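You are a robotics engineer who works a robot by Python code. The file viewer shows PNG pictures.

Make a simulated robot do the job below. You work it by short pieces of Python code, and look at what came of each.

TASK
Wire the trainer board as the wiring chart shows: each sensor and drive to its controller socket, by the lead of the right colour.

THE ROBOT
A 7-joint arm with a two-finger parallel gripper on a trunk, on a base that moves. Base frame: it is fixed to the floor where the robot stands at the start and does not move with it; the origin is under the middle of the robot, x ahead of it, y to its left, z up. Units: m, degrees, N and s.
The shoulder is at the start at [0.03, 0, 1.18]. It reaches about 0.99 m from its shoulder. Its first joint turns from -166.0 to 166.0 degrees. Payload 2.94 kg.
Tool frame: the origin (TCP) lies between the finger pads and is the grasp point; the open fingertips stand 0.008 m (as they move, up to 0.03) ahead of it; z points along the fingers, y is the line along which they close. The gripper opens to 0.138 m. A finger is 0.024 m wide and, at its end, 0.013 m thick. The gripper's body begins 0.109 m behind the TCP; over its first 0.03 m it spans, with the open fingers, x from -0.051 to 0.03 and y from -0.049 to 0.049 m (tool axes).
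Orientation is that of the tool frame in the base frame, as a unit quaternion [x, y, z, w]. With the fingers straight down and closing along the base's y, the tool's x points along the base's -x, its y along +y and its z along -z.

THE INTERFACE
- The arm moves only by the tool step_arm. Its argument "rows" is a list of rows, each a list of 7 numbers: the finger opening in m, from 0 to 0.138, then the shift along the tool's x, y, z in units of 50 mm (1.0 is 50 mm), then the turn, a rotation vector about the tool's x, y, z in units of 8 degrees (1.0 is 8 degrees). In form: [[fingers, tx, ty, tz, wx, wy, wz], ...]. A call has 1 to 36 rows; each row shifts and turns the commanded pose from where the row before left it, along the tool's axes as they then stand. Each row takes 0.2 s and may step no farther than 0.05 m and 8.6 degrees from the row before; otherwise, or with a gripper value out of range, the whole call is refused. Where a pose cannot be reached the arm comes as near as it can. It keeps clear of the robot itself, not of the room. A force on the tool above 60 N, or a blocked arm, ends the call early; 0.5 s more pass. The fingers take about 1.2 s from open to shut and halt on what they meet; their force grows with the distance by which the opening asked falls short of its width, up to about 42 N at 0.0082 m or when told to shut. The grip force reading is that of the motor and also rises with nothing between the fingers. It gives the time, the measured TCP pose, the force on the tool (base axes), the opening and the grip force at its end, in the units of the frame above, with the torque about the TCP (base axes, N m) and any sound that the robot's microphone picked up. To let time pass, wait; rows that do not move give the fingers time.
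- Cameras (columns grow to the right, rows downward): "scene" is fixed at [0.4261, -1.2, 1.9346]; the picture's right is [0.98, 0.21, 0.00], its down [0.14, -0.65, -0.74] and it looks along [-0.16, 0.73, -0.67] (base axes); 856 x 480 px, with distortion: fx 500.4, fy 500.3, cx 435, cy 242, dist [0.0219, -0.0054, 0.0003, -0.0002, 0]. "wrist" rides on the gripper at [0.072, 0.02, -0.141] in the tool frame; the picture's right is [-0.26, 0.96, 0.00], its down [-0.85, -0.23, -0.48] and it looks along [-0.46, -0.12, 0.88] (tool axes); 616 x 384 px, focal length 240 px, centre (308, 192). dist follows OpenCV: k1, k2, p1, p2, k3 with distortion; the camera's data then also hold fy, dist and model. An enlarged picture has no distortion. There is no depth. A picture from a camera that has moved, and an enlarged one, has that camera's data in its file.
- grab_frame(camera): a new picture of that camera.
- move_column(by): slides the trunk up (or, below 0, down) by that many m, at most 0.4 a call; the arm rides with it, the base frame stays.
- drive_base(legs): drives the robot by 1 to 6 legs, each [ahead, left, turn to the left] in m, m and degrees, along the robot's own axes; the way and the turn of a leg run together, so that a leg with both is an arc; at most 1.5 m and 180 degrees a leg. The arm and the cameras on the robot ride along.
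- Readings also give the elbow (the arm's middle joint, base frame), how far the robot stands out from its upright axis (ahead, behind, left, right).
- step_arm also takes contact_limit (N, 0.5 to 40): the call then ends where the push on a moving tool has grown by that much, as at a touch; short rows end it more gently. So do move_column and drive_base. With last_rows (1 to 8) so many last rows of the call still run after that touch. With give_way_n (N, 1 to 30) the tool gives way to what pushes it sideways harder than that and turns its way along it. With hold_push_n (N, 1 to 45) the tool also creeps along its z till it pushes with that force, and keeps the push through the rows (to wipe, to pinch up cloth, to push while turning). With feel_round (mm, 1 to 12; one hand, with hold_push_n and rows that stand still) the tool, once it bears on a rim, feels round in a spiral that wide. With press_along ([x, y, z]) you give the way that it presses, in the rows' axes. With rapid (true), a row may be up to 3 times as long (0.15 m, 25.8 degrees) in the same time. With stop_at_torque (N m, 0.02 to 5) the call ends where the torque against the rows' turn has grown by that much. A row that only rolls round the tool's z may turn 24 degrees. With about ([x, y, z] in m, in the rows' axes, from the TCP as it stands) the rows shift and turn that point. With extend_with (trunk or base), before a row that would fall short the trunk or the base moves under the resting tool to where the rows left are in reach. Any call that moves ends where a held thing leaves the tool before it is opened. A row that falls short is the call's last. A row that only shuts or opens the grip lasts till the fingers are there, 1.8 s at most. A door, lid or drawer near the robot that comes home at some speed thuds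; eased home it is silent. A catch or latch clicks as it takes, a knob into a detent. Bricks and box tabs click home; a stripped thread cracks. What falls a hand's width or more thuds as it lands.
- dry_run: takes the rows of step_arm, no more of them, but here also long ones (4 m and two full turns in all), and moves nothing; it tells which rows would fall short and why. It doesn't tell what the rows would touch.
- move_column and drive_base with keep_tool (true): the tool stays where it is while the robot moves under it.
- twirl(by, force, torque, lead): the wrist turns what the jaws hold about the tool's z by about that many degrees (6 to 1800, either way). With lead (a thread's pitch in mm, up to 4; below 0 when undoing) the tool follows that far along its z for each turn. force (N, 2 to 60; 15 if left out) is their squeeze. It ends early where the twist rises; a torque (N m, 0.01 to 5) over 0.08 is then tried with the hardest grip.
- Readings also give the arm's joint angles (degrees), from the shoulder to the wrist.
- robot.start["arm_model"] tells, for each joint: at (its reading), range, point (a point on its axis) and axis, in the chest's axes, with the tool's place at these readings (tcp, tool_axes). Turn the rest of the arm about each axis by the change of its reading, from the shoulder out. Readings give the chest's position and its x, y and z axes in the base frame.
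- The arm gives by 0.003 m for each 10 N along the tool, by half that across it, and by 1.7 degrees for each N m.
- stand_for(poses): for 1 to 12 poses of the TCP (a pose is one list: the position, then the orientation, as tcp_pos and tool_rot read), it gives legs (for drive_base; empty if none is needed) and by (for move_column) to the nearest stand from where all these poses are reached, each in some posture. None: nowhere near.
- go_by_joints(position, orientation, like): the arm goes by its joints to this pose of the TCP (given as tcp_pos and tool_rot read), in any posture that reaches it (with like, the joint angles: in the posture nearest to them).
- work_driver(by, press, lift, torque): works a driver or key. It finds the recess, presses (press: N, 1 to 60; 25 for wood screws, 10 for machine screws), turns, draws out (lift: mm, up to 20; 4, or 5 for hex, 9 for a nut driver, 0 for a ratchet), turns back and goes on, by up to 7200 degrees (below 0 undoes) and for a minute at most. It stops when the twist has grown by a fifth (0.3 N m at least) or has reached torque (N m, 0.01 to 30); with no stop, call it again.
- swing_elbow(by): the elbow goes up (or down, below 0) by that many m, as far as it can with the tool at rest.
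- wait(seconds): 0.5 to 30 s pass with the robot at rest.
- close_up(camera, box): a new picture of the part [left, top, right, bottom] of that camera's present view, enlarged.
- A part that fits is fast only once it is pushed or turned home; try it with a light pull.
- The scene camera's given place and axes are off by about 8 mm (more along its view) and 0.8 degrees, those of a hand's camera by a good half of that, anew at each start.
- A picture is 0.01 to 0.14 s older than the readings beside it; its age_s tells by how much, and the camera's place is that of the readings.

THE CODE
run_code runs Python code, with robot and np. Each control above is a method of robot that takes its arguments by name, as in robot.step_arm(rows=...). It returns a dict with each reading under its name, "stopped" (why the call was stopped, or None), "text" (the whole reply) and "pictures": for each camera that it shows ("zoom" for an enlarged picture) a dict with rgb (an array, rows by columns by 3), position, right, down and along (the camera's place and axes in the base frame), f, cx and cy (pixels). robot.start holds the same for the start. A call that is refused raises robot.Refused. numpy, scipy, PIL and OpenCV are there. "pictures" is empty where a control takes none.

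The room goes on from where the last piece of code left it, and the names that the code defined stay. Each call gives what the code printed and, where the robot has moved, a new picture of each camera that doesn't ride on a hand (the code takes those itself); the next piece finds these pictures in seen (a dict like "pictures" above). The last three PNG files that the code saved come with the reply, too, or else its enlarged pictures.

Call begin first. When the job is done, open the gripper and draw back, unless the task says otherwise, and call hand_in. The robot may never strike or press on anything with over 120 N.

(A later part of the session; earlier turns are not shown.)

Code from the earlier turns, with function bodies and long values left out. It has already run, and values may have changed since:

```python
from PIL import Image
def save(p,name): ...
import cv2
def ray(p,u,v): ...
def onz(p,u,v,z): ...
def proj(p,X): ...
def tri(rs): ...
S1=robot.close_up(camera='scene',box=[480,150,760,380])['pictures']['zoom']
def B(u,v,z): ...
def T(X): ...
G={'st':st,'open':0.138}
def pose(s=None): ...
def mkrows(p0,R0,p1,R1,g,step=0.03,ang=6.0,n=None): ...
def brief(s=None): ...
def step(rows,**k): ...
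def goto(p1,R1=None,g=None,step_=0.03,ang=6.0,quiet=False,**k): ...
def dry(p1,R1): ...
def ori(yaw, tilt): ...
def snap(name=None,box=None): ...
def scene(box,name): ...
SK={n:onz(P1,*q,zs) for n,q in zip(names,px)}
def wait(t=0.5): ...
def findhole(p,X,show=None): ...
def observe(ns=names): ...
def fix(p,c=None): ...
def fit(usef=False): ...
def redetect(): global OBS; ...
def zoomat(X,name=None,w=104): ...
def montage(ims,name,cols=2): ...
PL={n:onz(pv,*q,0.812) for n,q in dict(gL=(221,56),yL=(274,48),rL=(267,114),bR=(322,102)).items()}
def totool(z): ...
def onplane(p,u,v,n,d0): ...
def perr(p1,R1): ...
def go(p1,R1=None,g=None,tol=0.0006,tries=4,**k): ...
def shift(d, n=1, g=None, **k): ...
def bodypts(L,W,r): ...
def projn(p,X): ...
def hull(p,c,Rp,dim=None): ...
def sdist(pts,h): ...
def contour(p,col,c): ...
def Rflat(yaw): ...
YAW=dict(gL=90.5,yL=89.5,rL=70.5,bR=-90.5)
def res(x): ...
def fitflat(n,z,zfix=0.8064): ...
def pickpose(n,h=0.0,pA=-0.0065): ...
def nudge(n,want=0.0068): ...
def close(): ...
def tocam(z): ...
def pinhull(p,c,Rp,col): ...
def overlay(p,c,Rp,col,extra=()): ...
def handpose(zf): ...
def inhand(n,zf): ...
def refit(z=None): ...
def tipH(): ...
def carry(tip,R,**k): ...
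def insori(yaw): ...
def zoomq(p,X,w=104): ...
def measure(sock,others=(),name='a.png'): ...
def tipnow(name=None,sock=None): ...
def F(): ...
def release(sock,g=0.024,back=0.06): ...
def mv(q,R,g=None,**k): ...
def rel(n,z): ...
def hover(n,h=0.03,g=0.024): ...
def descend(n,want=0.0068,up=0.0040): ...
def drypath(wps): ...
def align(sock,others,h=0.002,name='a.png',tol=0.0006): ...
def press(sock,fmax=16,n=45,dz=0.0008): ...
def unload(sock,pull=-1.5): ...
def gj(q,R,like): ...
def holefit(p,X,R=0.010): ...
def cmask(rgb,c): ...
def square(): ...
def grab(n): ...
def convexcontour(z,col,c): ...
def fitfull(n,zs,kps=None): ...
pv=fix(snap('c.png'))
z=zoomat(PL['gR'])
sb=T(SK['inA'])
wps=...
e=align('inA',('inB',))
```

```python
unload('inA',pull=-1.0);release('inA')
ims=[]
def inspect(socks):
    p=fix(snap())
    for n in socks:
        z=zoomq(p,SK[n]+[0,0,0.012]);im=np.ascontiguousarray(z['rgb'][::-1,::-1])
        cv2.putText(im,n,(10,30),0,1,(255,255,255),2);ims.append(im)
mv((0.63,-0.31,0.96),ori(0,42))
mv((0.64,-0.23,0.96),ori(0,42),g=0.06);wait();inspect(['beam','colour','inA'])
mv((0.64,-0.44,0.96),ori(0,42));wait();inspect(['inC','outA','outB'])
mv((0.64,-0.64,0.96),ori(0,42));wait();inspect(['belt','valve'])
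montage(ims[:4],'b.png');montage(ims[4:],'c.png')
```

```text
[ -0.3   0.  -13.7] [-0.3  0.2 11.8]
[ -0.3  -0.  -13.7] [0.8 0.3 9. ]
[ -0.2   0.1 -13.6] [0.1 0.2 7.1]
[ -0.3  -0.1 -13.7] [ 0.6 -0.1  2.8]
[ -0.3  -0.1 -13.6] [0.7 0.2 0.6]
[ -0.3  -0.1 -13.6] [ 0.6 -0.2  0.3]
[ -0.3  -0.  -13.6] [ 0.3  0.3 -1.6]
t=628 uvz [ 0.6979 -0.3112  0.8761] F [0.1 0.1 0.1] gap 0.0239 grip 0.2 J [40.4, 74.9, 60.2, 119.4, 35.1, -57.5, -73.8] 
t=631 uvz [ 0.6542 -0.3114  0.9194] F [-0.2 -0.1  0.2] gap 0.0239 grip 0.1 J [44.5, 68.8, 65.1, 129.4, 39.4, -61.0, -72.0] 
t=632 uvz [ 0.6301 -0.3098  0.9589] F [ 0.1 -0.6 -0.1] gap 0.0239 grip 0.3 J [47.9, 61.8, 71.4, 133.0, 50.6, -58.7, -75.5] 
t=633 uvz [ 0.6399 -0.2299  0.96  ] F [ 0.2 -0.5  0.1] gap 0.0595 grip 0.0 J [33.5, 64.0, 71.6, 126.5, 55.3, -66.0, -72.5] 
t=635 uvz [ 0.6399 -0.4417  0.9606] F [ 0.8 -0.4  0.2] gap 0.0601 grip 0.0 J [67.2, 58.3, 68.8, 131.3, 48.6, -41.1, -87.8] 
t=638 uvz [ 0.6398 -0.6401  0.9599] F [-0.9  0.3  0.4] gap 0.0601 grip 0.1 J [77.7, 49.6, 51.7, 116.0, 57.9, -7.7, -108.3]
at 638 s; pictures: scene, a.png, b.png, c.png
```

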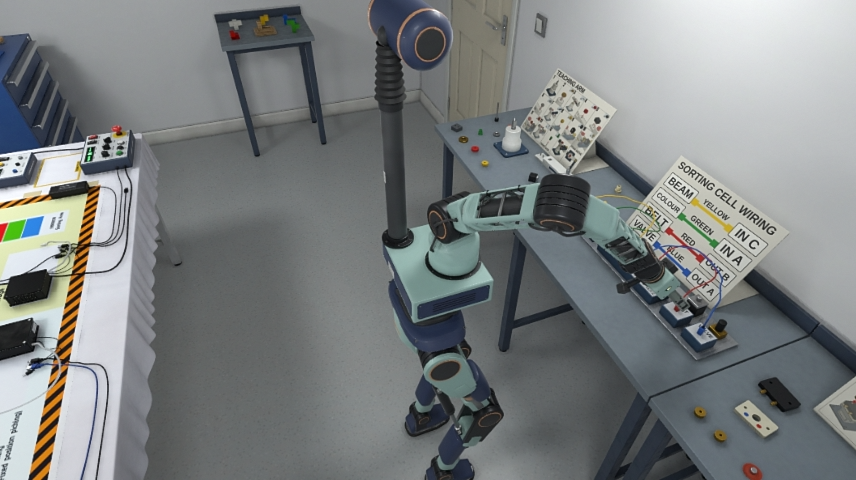

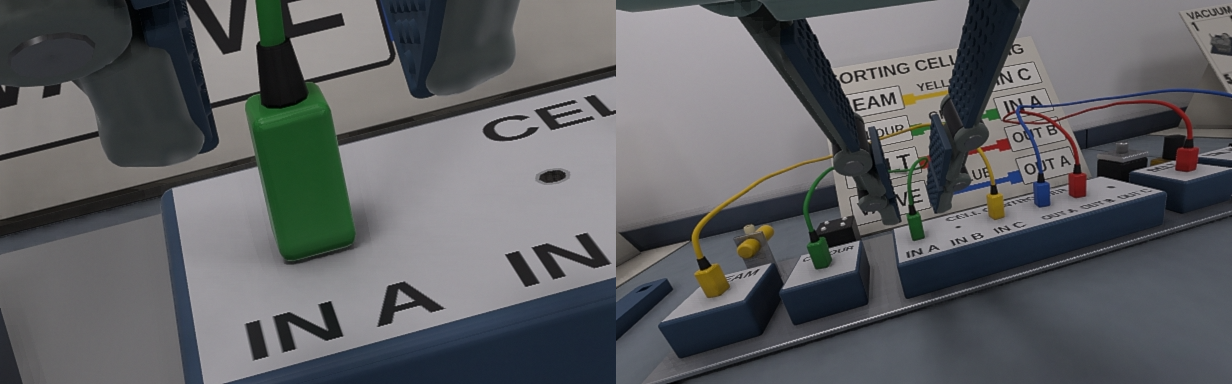

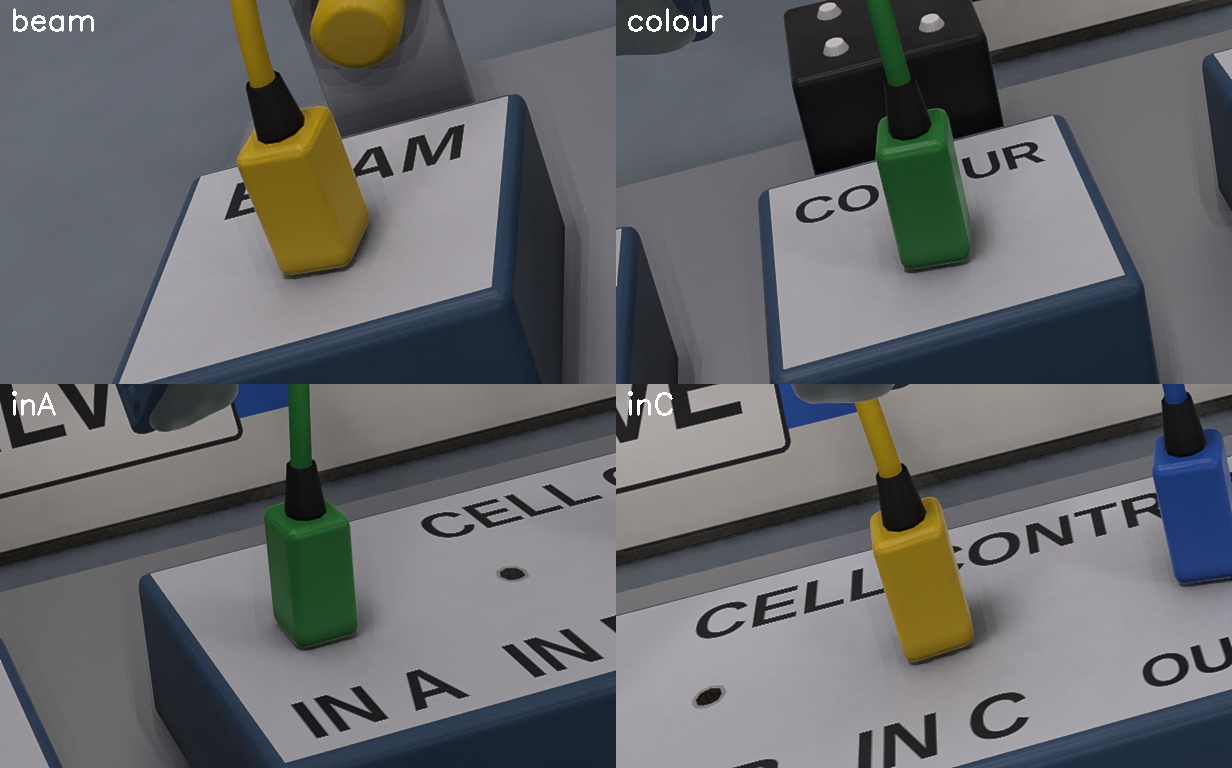

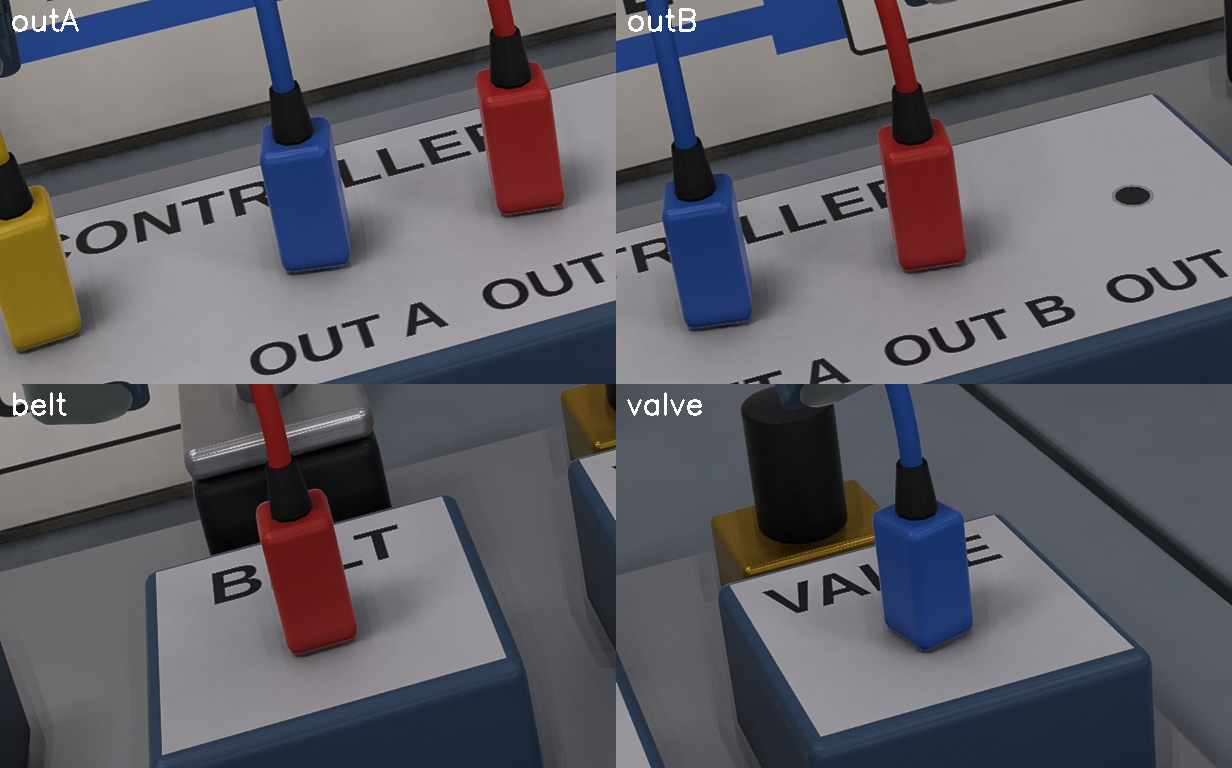

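```python
mv((0.56,-0.60,1.06),ori(0,30))
mv((0.48,-0.40,1.15),ori(0,0),g=0.138)
mv((0.42,-0.15,1.17),ori(0,0))
wait(5);brief()
z=scene([480,150,760,380],'a.png')
montage([S1,z],'b.png',1)
snap('c.png')
```

```text
t=640 uvz [ 0.5595 -0.5991  1.0606] F [-0.3 -0.4 -0.9] gap 0.0601 grip 0.0 J [40.9, 13.2, 6.6, 122.6, 39.4, 24.1, -68.1] 
t=642 uvz [ 0.4807 -0.4009  1.1486] F [ 0.2 -0.6 -0.7] gap 0.1375 grip 0.0 J [13.1, 0.9, 10.0, 114.2, -0.3, 64.9, -3.0] 
t=643 uvz [ 0.4669 -0.3492  1.155 ] F [-0.3  1.2 -0.3] gap 0.1375 grip 0.1 J [8.8, -1.5, 13.7, 115.9, 0.2, 65.4, 4.7] STOP:stopped in row 4: the arm was blocked (arm near the robot's body); the commanded pose is now the measured one
Traceback (most recent call last):
  File "code69", line 4, in <module>
    mv((0.42,-0.15,1.17),ori(0,0))
    ~~^^^^^^^^^^^^^^^^^^^^^^^^^^^^
  File "code31", line 6, in mv
    if s['stopped']: raise Exception(s['stopped'])
                     ^^^^^^^^^^^^^^^^^^^^^^^^^^^^^
Exception: stopped in row 4: the arm was blocked (arm near the robot's body); the commanded pose is now the measured one
at 643 s; pictures: scene
```

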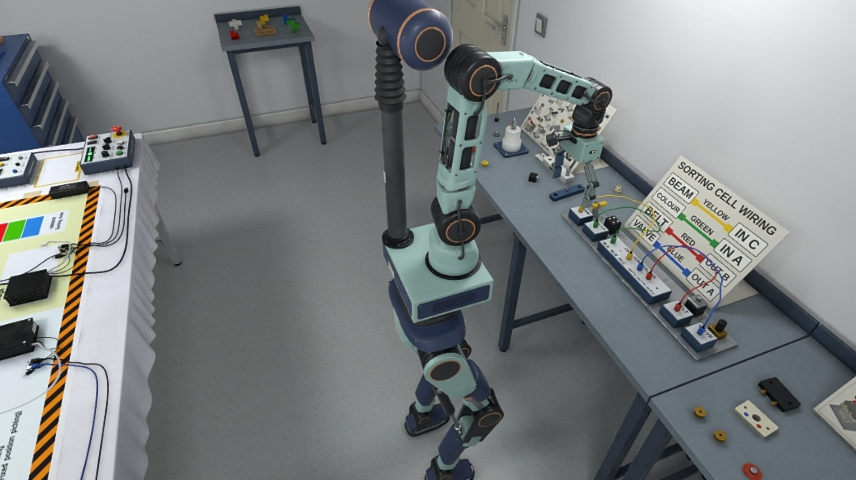

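```python
mv((0.53,-0.35,1.15),ori(0,0))
s=wait(5);print(s['text'])
z=scene([480,150,760,380],'a.png')
montage([S1,z],'b.png',1)
p=snap();Image.fromarray(p['rgb'][::-1,::-1]).save('c.png')
```

```text
t=644 uvz [ 0.5309 -0.3509  1.1489] F [-0.1  0.1  0.4] gap 0.1375 grip 0.1 J [8.1, 8.8, 13.6, 105.1, -2.5, 66.4, 6.2] 
clock: 649.2
tcp_pos: [0.6361, -0.0083, 1.1484]
tool_rot: [-0.281, 0.96, -0.001, 0.002]
force: [-0.9, 0.2, 0.4]
mean force: [-0.08, -0.03, 0.01]
wrist_torque: [0.0, 0.01, 0.05]
finger_gap: 0.1375
grip_force: 0.0
joint angles: [8.1, 8.7, 13.6, 105.3, -2.4, 66.1, 6.3]
elbow: [0.3715, -0.2171, 1.5281]
trunk travel left (down, up): [-0.4, 0.054]
robot x, y, heading: [0.2708, -0.2735, 32.9]
stands out: [0.501, 0.283, 0.283, 0.283]
chest position: [0.2732, -0.2761, 1.1788]
chest axes: [[0.8419, 0.5397, 0.0], [-0.5397, 0.8419, 0.0], [0.0, 0.0, 1.0]]
stops so far: 1
at 649 s; pictures: scene, a.png, b.png, c.png
```

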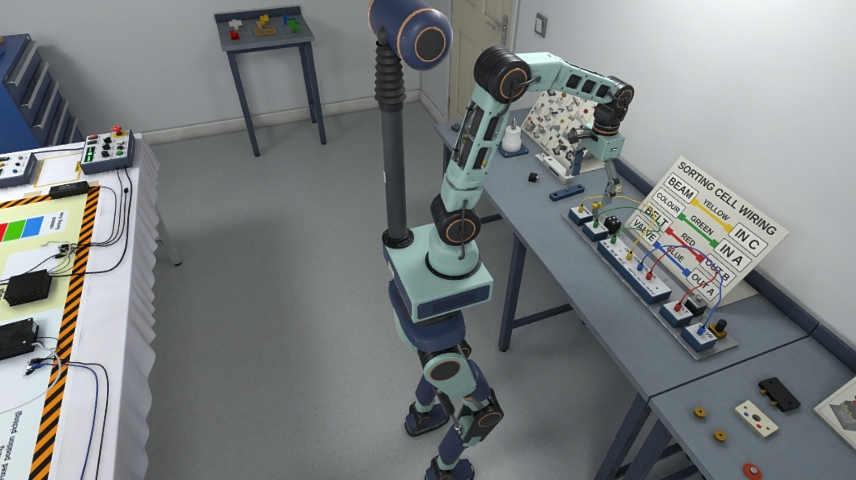

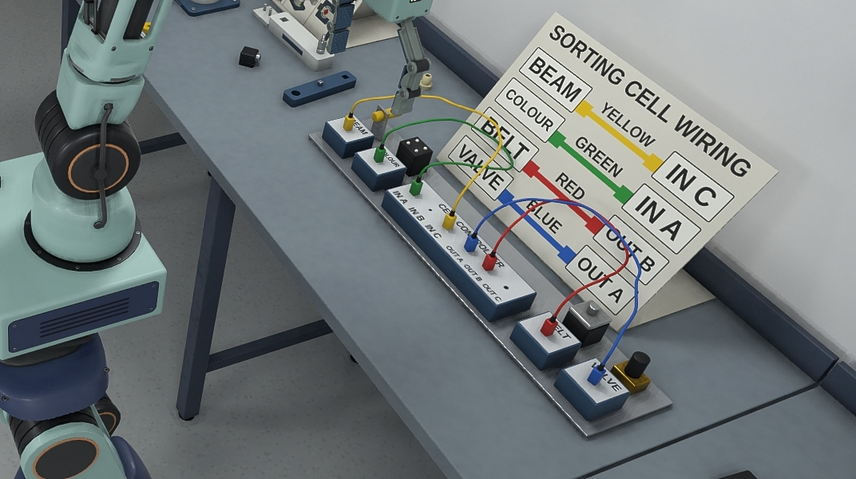

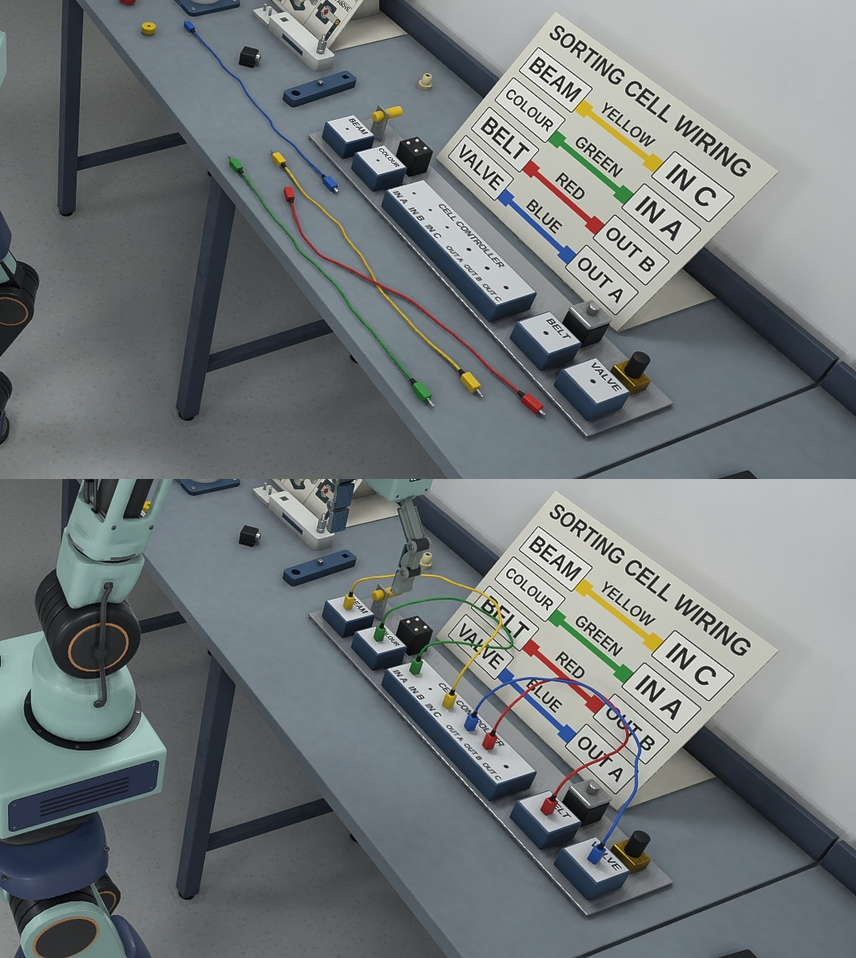

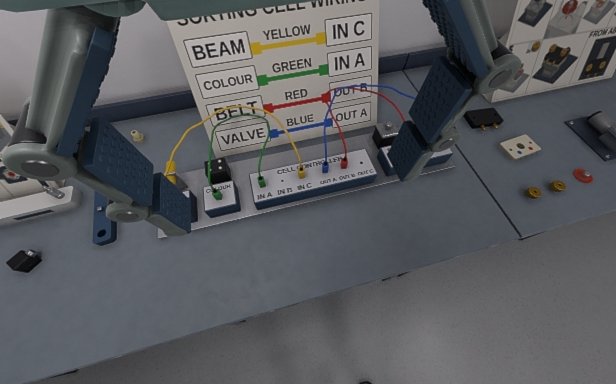

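Request:
hand_in()

```text
Handed in.
```

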